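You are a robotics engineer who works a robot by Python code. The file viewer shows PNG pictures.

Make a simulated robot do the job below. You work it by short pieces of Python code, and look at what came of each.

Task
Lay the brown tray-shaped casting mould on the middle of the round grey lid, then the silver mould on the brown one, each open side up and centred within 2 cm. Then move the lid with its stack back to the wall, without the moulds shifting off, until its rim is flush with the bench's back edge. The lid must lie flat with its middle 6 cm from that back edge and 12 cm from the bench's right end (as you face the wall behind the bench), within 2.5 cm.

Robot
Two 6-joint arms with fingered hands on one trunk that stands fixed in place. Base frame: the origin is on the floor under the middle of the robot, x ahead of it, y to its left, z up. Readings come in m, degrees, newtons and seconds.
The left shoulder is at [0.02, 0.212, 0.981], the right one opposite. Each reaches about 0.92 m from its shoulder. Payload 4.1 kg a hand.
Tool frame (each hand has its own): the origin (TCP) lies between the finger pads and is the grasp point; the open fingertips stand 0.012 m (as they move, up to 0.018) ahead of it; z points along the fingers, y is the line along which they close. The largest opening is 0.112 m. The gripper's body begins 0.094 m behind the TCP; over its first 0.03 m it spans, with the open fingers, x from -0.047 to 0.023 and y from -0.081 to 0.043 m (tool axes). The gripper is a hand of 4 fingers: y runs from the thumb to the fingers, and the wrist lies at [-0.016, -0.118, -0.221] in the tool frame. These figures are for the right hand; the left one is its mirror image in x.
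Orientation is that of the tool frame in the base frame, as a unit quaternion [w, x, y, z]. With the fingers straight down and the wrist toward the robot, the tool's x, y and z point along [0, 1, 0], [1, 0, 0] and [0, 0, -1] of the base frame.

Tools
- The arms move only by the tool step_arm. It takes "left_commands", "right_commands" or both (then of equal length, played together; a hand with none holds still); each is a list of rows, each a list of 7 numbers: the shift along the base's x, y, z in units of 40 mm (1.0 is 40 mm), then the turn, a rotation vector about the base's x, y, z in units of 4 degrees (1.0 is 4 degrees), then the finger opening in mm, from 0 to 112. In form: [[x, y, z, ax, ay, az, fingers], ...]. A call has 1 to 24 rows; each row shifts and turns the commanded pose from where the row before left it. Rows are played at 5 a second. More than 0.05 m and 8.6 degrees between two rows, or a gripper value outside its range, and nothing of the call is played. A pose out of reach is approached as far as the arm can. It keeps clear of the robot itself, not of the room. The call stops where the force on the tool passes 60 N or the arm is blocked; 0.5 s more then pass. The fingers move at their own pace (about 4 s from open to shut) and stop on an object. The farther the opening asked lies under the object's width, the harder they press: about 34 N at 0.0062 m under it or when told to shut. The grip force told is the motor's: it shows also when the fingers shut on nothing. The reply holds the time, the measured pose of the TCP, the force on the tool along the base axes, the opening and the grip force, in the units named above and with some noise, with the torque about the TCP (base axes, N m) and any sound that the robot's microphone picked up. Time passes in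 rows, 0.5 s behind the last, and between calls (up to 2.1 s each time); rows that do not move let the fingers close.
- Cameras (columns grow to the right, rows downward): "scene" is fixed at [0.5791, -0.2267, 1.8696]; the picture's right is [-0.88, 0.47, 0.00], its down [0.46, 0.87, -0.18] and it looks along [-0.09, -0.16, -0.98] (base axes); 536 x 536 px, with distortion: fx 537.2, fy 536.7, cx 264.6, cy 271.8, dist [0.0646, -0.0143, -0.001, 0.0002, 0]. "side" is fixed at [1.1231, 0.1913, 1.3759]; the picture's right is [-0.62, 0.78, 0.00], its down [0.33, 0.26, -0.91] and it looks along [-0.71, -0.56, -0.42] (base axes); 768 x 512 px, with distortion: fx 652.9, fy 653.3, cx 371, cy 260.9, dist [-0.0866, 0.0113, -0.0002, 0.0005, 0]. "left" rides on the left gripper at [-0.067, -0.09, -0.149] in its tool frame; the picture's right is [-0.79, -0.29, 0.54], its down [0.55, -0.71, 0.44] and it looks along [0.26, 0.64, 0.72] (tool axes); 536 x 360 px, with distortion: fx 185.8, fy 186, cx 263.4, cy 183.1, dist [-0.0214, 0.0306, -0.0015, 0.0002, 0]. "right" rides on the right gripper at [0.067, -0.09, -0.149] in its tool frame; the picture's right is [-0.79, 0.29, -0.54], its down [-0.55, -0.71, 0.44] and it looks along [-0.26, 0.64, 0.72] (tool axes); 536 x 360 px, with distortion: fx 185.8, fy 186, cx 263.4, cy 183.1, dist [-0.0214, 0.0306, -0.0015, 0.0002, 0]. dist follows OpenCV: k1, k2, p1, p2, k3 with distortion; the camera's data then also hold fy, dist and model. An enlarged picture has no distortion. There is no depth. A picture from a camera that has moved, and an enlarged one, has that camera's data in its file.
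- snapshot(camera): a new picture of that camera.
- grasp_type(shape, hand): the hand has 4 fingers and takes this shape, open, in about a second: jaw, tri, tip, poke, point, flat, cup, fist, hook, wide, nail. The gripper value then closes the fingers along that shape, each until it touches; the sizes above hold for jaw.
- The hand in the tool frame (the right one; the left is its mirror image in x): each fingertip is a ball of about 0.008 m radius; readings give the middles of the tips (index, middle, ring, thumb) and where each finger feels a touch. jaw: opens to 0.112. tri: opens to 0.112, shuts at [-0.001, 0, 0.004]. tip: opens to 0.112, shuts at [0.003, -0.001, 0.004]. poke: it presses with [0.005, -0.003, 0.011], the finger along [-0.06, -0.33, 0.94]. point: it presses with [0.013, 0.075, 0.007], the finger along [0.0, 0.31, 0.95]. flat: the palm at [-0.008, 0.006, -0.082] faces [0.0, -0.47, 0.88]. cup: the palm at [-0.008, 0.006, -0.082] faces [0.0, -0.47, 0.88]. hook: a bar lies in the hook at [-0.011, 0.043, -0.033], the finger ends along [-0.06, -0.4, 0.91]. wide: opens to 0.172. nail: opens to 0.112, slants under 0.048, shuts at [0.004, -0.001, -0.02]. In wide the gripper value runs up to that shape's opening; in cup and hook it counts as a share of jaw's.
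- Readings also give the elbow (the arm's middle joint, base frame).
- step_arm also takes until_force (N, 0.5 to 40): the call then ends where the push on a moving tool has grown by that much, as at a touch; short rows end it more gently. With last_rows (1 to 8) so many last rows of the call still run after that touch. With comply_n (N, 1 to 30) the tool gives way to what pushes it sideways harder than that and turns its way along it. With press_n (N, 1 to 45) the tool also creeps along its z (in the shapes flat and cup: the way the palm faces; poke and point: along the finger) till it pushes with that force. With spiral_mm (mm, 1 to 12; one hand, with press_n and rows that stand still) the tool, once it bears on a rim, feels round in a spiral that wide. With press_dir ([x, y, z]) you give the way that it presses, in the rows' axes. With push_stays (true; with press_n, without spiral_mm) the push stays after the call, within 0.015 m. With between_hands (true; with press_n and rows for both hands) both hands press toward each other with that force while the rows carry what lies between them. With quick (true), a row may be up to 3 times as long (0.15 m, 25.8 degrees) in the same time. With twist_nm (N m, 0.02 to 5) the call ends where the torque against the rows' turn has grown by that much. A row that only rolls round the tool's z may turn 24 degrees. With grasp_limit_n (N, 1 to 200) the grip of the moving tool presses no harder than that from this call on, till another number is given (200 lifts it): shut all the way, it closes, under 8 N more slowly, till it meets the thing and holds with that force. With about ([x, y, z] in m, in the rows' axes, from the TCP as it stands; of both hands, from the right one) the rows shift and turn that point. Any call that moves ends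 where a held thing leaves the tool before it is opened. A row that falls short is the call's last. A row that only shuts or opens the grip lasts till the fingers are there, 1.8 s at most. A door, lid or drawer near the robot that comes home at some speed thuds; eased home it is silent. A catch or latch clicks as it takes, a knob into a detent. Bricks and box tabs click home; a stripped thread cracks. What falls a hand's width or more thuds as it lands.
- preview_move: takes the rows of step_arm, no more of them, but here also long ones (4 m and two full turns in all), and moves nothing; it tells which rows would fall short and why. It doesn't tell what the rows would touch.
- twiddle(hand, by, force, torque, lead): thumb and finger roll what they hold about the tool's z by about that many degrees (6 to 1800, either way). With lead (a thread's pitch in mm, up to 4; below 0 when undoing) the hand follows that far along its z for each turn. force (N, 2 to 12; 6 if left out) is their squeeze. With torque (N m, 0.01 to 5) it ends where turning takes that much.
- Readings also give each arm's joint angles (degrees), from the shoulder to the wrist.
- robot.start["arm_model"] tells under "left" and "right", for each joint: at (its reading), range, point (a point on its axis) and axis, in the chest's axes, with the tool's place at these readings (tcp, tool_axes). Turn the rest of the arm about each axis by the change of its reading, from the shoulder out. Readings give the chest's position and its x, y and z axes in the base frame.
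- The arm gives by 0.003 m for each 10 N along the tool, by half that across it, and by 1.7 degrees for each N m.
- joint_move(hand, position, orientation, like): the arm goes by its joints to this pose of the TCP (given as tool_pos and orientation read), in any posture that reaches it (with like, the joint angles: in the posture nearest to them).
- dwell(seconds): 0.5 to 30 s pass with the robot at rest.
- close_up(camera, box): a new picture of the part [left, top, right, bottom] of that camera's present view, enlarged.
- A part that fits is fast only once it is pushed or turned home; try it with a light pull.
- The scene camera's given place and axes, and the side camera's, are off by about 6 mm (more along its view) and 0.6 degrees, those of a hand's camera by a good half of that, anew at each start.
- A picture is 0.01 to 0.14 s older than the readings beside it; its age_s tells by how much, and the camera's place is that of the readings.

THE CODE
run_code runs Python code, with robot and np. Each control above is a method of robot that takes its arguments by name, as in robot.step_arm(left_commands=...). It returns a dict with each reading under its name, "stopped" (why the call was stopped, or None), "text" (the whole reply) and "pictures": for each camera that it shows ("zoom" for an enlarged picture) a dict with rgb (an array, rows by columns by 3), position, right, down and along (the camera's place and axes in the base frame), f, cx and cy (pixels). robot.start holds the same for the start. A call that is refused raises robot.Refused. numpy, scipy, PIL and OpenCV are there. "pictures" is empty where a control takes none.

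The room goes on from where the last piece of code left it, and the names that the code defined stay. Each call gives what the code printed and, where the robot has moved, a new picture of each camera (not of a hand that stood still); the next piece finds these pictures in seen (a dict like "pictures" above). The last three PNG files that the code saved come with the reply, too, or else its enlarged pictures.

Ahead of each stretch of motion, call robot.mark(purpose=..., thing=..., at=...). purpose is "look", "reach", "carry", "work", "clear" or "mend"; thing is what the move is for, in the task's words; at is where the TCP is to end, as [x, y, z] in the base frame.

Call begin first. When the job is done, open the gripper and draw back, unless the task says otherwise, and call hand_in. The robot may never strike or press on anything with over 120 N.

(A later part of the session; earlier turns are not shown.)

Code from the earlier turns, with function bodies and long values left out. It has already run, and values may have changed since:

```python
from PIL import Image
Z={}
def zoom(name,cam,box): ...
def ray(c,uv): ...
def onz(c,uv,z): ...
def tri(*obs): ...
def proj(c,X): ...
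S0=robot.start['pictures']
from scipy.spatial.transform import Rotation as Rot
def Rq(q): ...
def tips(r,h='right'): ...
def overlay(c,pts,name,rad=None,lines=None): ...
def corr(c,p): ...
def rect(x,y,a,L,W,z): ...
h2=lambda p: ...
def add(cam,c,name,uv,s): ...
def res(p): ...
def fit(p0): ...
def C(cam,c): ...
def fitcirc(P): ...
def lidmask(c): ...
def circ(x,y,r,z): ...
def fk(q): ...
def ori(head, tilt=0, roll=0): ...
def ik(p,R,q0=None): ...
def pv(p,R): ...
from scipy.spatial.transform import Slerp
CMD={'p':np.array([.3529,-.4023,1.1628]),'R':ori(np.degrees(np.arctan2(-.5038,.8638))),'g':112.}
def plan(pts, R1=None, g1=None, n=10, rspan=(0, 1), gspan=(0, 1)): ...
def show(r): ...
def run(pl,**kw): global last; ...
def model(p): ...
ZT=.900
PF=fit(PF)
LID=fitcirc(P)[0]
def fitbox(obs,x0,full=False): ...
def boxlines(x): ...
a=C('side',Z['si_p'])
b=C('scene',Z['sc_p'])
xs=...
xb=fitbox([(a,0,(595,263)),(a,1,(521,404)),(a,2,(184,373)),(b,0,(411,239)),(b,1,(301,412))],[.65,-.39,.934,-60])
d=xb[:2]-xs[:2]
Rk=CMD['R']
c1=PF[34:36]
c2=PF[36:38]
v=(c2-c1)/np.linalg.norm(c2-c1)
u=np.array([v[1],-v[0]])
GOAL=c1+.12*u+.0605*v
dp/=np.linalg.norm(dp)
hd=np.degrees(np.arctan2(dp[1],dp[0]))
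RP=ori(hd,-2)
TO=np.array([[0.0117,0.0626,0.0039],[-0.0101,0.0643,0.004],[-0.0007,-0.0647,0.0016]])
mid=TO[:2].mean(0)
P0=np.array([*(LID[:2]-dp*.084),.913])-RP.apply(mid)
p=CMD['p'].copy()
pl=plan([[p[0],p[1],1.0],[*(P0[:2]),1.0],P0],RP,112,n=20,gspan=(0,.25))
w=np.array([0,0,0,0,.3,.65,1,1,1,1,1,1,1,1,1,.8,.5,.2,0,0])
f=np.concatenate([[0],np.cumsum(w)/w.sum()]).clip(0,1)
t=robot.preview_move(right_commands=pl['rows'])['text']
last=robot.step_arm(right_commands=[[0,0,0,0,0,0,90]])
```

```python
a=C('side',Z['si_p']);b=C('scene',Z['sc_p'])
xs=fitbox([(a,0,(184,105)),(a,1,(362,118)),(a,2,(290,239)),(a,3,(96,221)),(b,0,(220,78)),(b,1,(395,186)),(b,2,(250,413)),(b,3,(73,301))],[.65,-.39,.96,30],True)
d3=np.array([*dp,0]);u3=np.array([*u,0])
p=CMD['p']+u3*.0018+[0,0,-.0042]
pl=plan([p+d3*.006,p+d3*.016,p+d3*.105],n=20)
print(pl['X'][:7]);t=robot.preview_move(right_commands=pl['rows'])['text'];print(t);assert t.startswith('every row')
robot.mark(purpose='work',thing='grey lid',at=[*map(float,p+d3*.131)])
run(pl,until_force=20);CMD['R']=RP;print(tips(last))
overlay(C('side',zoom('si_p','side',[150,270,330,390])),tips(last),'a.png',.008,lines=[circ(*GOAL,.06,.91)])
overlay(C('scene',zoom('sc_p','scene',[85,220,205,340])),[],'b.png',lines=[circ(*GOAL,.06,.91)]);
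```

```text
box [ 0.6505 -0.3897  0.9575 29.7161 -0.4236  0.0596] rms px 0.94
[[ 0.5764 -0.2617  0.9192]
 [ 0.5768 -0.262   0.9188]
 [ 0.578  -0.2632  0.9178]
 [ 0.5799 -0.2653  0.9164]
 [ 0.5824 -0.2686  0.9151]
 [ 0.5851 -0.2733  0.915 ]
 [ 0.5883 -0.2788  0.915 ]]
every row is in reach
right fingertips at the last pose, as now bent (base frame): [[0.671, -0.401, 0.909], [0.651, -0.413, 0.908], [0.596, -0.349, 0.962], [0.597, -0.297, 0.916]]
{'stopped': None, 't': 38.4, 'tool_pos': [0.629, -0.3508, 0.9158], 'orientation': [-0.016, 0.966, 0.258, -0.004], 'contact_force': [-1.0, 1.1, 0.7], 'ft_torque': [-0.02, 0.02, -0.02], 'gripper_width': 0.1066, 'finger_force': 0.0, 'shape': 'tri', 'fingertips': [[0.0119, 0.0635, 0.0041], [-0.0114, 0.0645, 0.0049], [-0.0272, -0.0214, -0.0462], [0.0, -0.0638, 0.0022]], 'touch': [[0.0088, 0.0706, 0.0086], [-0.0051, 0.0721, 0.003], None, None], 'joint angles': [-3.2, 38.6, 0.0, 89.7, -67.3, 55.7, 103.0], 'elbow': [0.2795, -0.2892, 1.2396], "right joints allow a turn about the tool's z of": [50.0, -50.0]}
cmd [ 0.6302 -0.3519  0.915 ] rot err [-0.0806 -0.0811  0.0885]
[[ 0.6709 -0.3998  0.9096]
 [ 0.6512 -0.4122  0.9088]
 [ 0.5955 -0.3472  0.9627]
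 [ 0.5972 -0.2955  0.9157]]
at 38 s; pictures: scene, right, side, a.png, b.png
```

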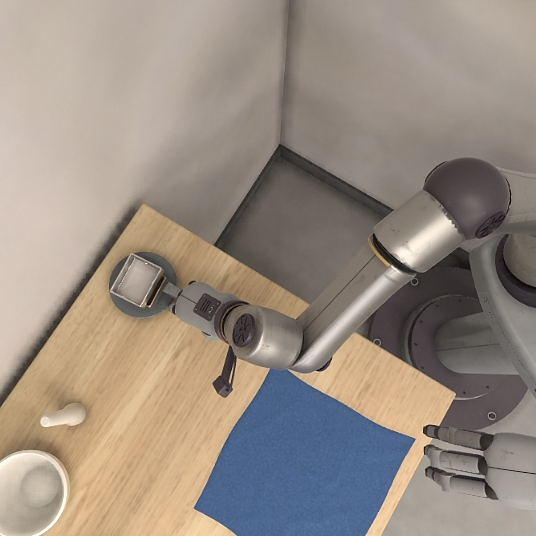

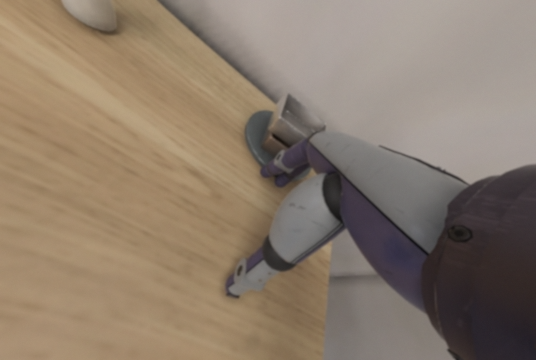

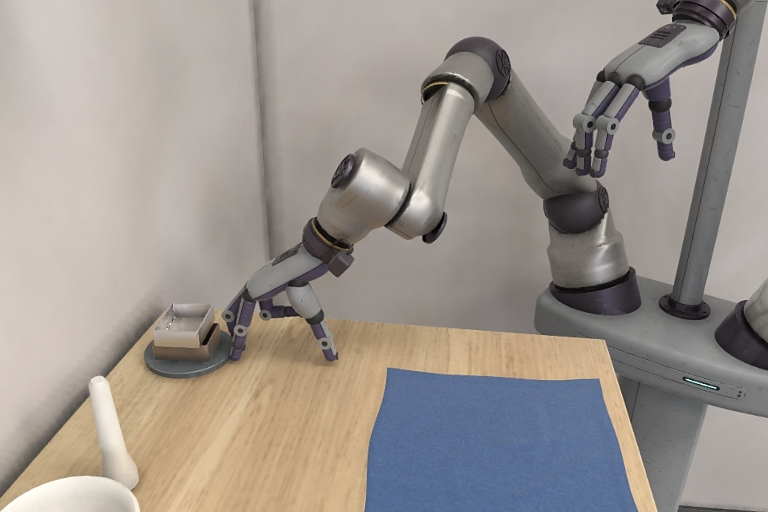

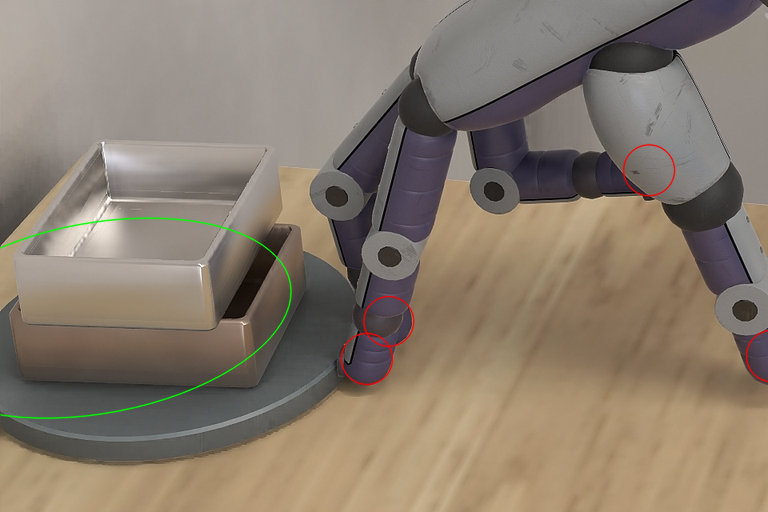

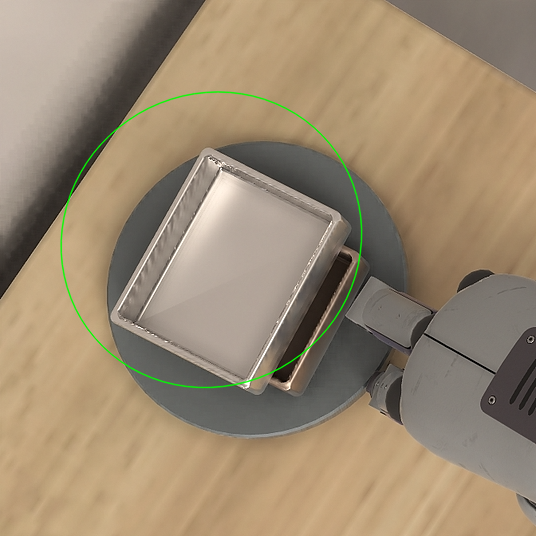

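```python
from scipy.ndimage import map_coordinates
def lidfit(c,guess):
    im=c['rgb'].astype(float);s=(im[...,0]-im[...,2])/(im.sum(2)+1);E=[]
    for t in np.linspace(0,2*np.pi,180,endpoint=False):
        rr=np.arange(.05,.07,.0001);X=np.stack([guess[0]+rr*np.cos(t),guess[1]+rr*np.sin(t),0*rr+.908],1);uv=proj(c,X)
        val=map_coordinates(s,uv.T[::-1],order=1);g=np.where(val<.05)[0]
        if len(g) and 20<g[-1]<175 and val[g[-1]-20:g[-1]-8].mean()<.015 and val[g[-1]+10:].min()>.09: E.append(X[g[-1]])
    r=fitcirc(np.array(E));print('lid',r,len(E),'u,v',(r[0][:2]-c1)@u,(r[0][:2]-c1)@v);return r[0]
b=C('scene',Z['sc_p']);L2=lidfit(b,GOAL+v*.027)
print('edge v',[((onz(b,q,ZT)[:2]-c1)@v).round(4) for q in [(205,0),(0,299)]],'end u',[((onz(b,q,ZT)[:2]-c1)@u).round(4) for q in [(385,0),(535,92)]])
print(GOAL-L2[:2])
```

```text
lid (array([ 0.6997, -0.4609,  0.0595]), np.float64(8.0589098125929e-05)) 125 u,v 0.12710176350975366 0.08697026273563402
edge v [np.float64(-0.0007), np.float64(-0.0006)] end u [np.float64(0.0), np.float64(0.0002)]
[ 0.007  -0.0265]
at 38 s; pictures: none, as the robot has not moved
```

```python
R2=ori(hd-5,-2);m=CMD['p']+RP.apply(mid);p2=m+d3*.0268-u3*.0005-R2.apply(mid)
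pl=plan([p2],R2,n=8)
robot.mark(purpose='work',thing='grey lid',at=[*map(float,p2)])
run(pl,until_force=12);CMD['R']=R2
b=C('scene',zoom('sc_p','scene',[85,220,205,340]));L3=lidfit(b,GOAL)
overlay(C('side',zoom('si_p','side',[100,270,280,390])),[],'a.png')
overlay(b,[],'b.png',lines=[circ(*GOAL,.06,.91)]);
```

```text
{'stopped': None, 't': 40.5, 'tool_pos': [0.6455, -0.3715, 0.915], 'orientation': [-0.018, 0.976, 0.217, -0.005], 'contact_force': [-0.5, 1.4, -0.5], 'ft_torque': [0.04, 0.0, 0.01], 'gripper_width': 0.1059, 'finger_force': 0.1, 'shape': 'tri', 'fingertips': [[0.0116, 0.0625, 0.0044], [-0.0114, 0.0645, 0.0049], [-0.0272, -0.0214, -0.0462], [0.0, -0.0638, 0.0022]], 'touch': [[0.0132, 0.0701, 0.0045], None, None, None], 'joint angles': [-1.9, 42.6, 0.0, 80.6, -64.1, 59.6, 100.4], 'elbow': [0.2972, -0.2904, 1.2196], "right joints allow a turn about the tool's z of": [40.0, -50.0]}
cmd [ 0.6479 -0.3728  0.915 ] rot err [0.078  0.1594 0.2539]
lid (array([ 0.714 , -0.484 ,  0.0595]), np.float64(7.478470885421424e-05)) 74 u,v 0.12799550833143278 0.05981217835245223
at 41 s; pictures: scene, right, side, a.png, b.png
```

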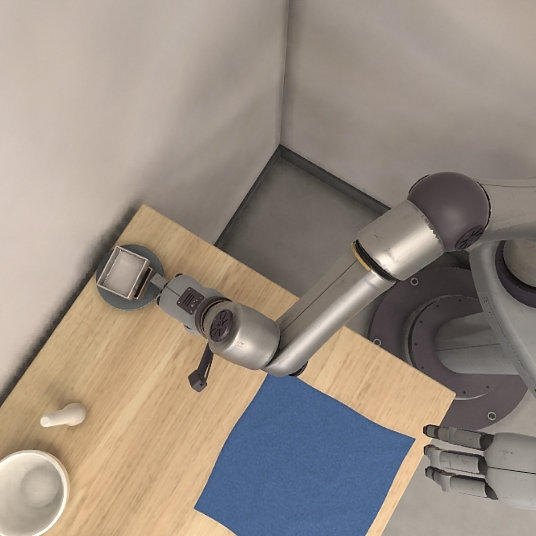

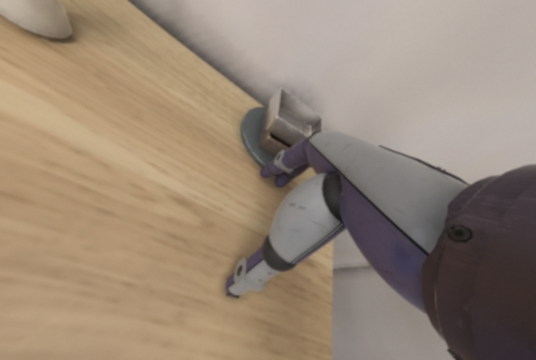

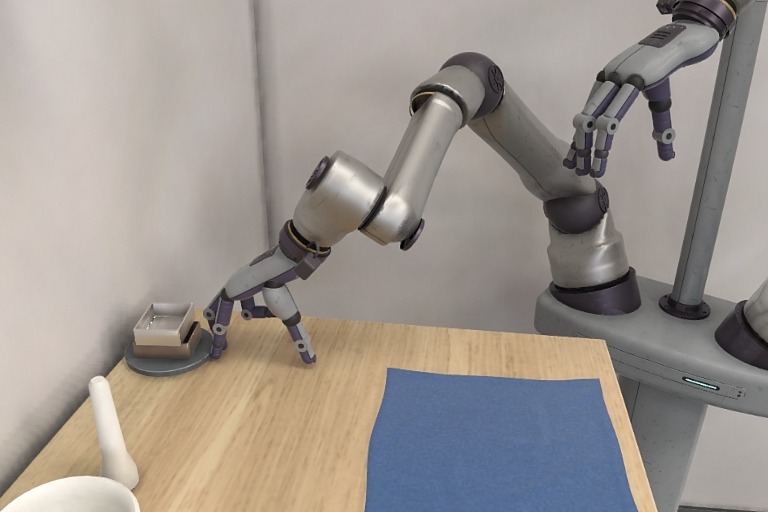

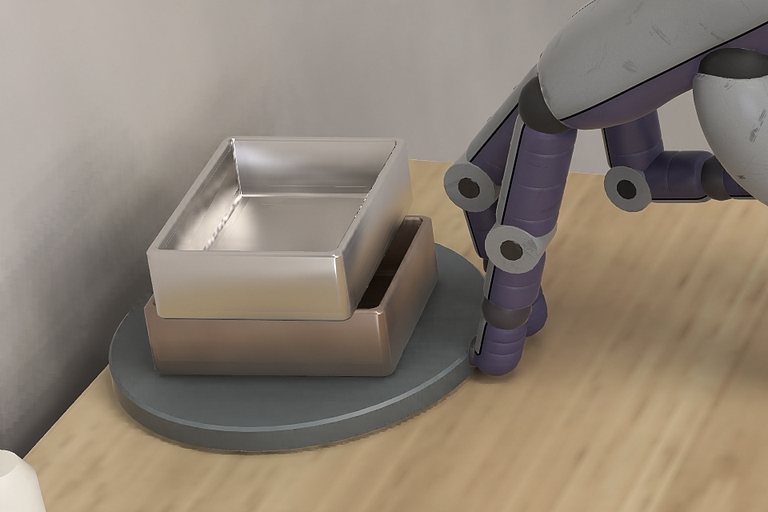

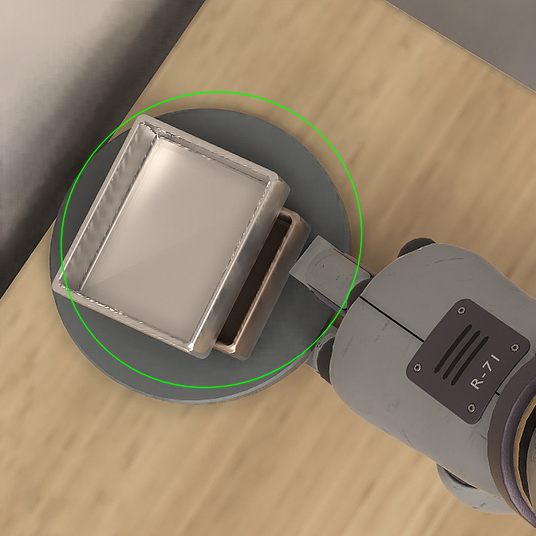

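```python
p=CMD['p'];e=p-d3*.065+[0,0,.12]
pl=plan([p-d3*.035+[0,0,.012],e],n=9)
t=robot.preview_move(right_commands=pl['rows'])['text'];assert t.startswith('every row'),t
robot.mark(purpose='clear',thing='grey lid',at=[*map(float,e)])
run(pl)
b=C('scene',zoom('sc_f','scene',[85,230,175,320]));L4=lidfit(b,L3)
overlay(C('side',zoom('si_f','side',[108,295,236,380])),[],'a.png')
overlay(b,[],'b.png')
s=robot.snapshot(camera='side')['pictures']['side']
Image.fromarray(np.clip(np.abs(s['rgb'].astype(int)-S0['side']['rgb']).max(2)*3,0,255).astype(np.uint8)).save('c.png')
```

```text
{'stopped': None, 't': 42.7, 'tool_pos': [0.616, -0.3152, 1.0373], 'orientation': [-0.018, 0.976, 0.217, -0.005], 'contact_force': [-0.2, 1.2, 0.1], 'ft_torque': [0.04, 0.01, 0.02], 'gripper_width': 0.105, 'finger_force': 0.0, 'shape': 'tri', 'fingertips': [[0.0129, 0.063, 0.0041], [-0.0114, 0.0645, 0.0049], [-0.0272, -0.0214, -0.0462], [0.0, -0.0638, 0.0022]], 'joint angles': [-12.9, 35.4, 0.0, 74.6, -56.4, 74.6, 93.4], 'elbow': [0.2565, -0.2584, 1.2645], "right joints allow a turn about the tool's z of": [30.0, -120.0]}
cmd [ 0.6156 -0.3164  1.035 ] rot err [0.078  0.1594 0.2539]
lid (array([ 0.7142, -0.4844,  0.0595]), np.float64(5.882571108348002e-05)) 113 u,v 0.1280146978014575 0.05931836288149479
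at 43 s; pictures: scene, right, side, a.png, b.png, c.png
```

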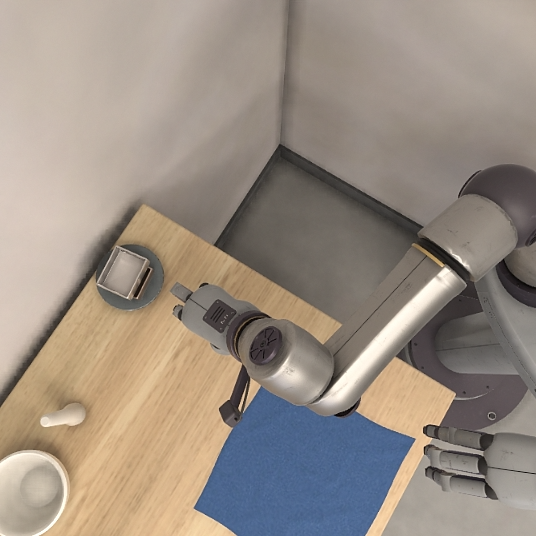

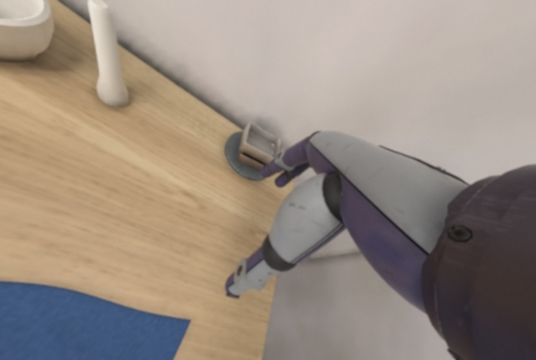

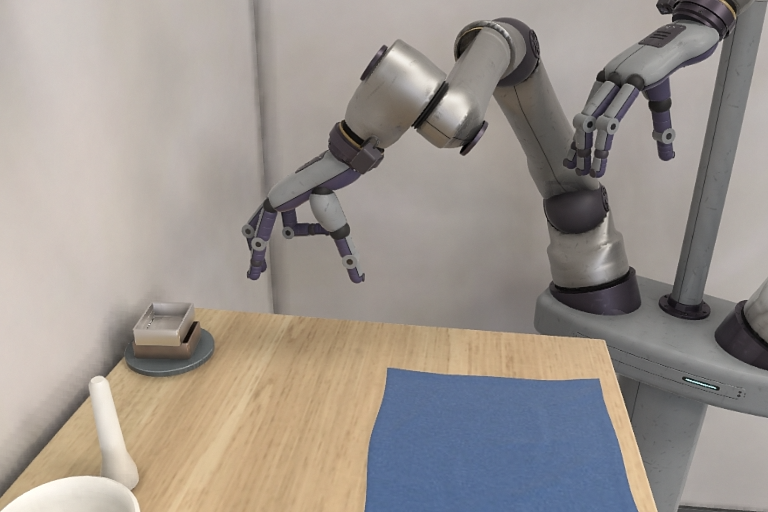

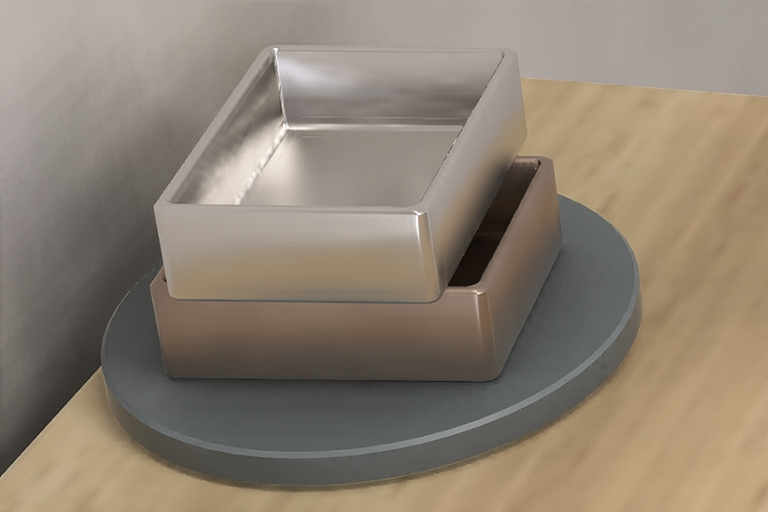

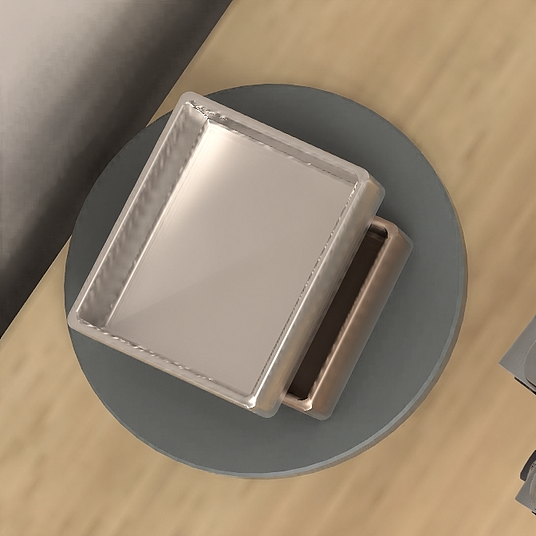

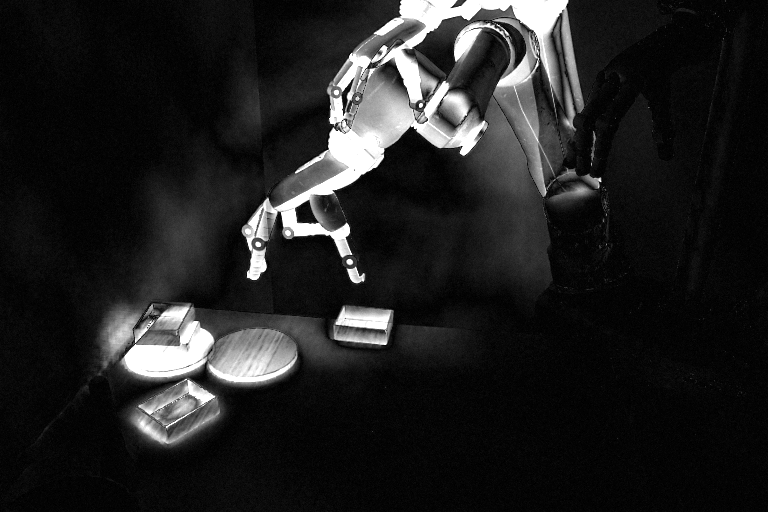

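```python
a=C('side',Z['si_f']);b=C('scene',Z['sc_f'])
xs=fitbox([(a,0,(267,44)),(a,1,(517,49)),(a,2,(427,213)),(a,3,(151,207)),(b,0,(185,90)),(b,1,(371,172)),(b,2,(255,412)),(b,3,(66,324))],[.71,-.48,.96,36],True)
xb=fitbox([(a,0,(554,158)),(a,1,(486,292)),(a,2,(147,286)),(b,0,(398,225)),(b,1,(310,412)),(a,5,(496,382)),(a,6,(165,379))],[.71,-.48,.934,-54])
print('brown-lid',np.linalg.norm(xb[:2]-L4[:2]),'silver-brown',np.linalg.norm(xs[:2]-xb[:2]))
```

```text
box [ 0.7146 -0.4848  0.9578 37.5286 -0.5416 -0.5614] rms px 1.05
box [  0.7152  -0.4838   0.9337 -52.377 ] rms px 1.29
brown-lid 0.0011665888359619811 silver-brown 0.0011242168761971688
at 43 s; pictures: none, as the robot has not moved
```

Request:
hand_in()

```text
Handed in.
```

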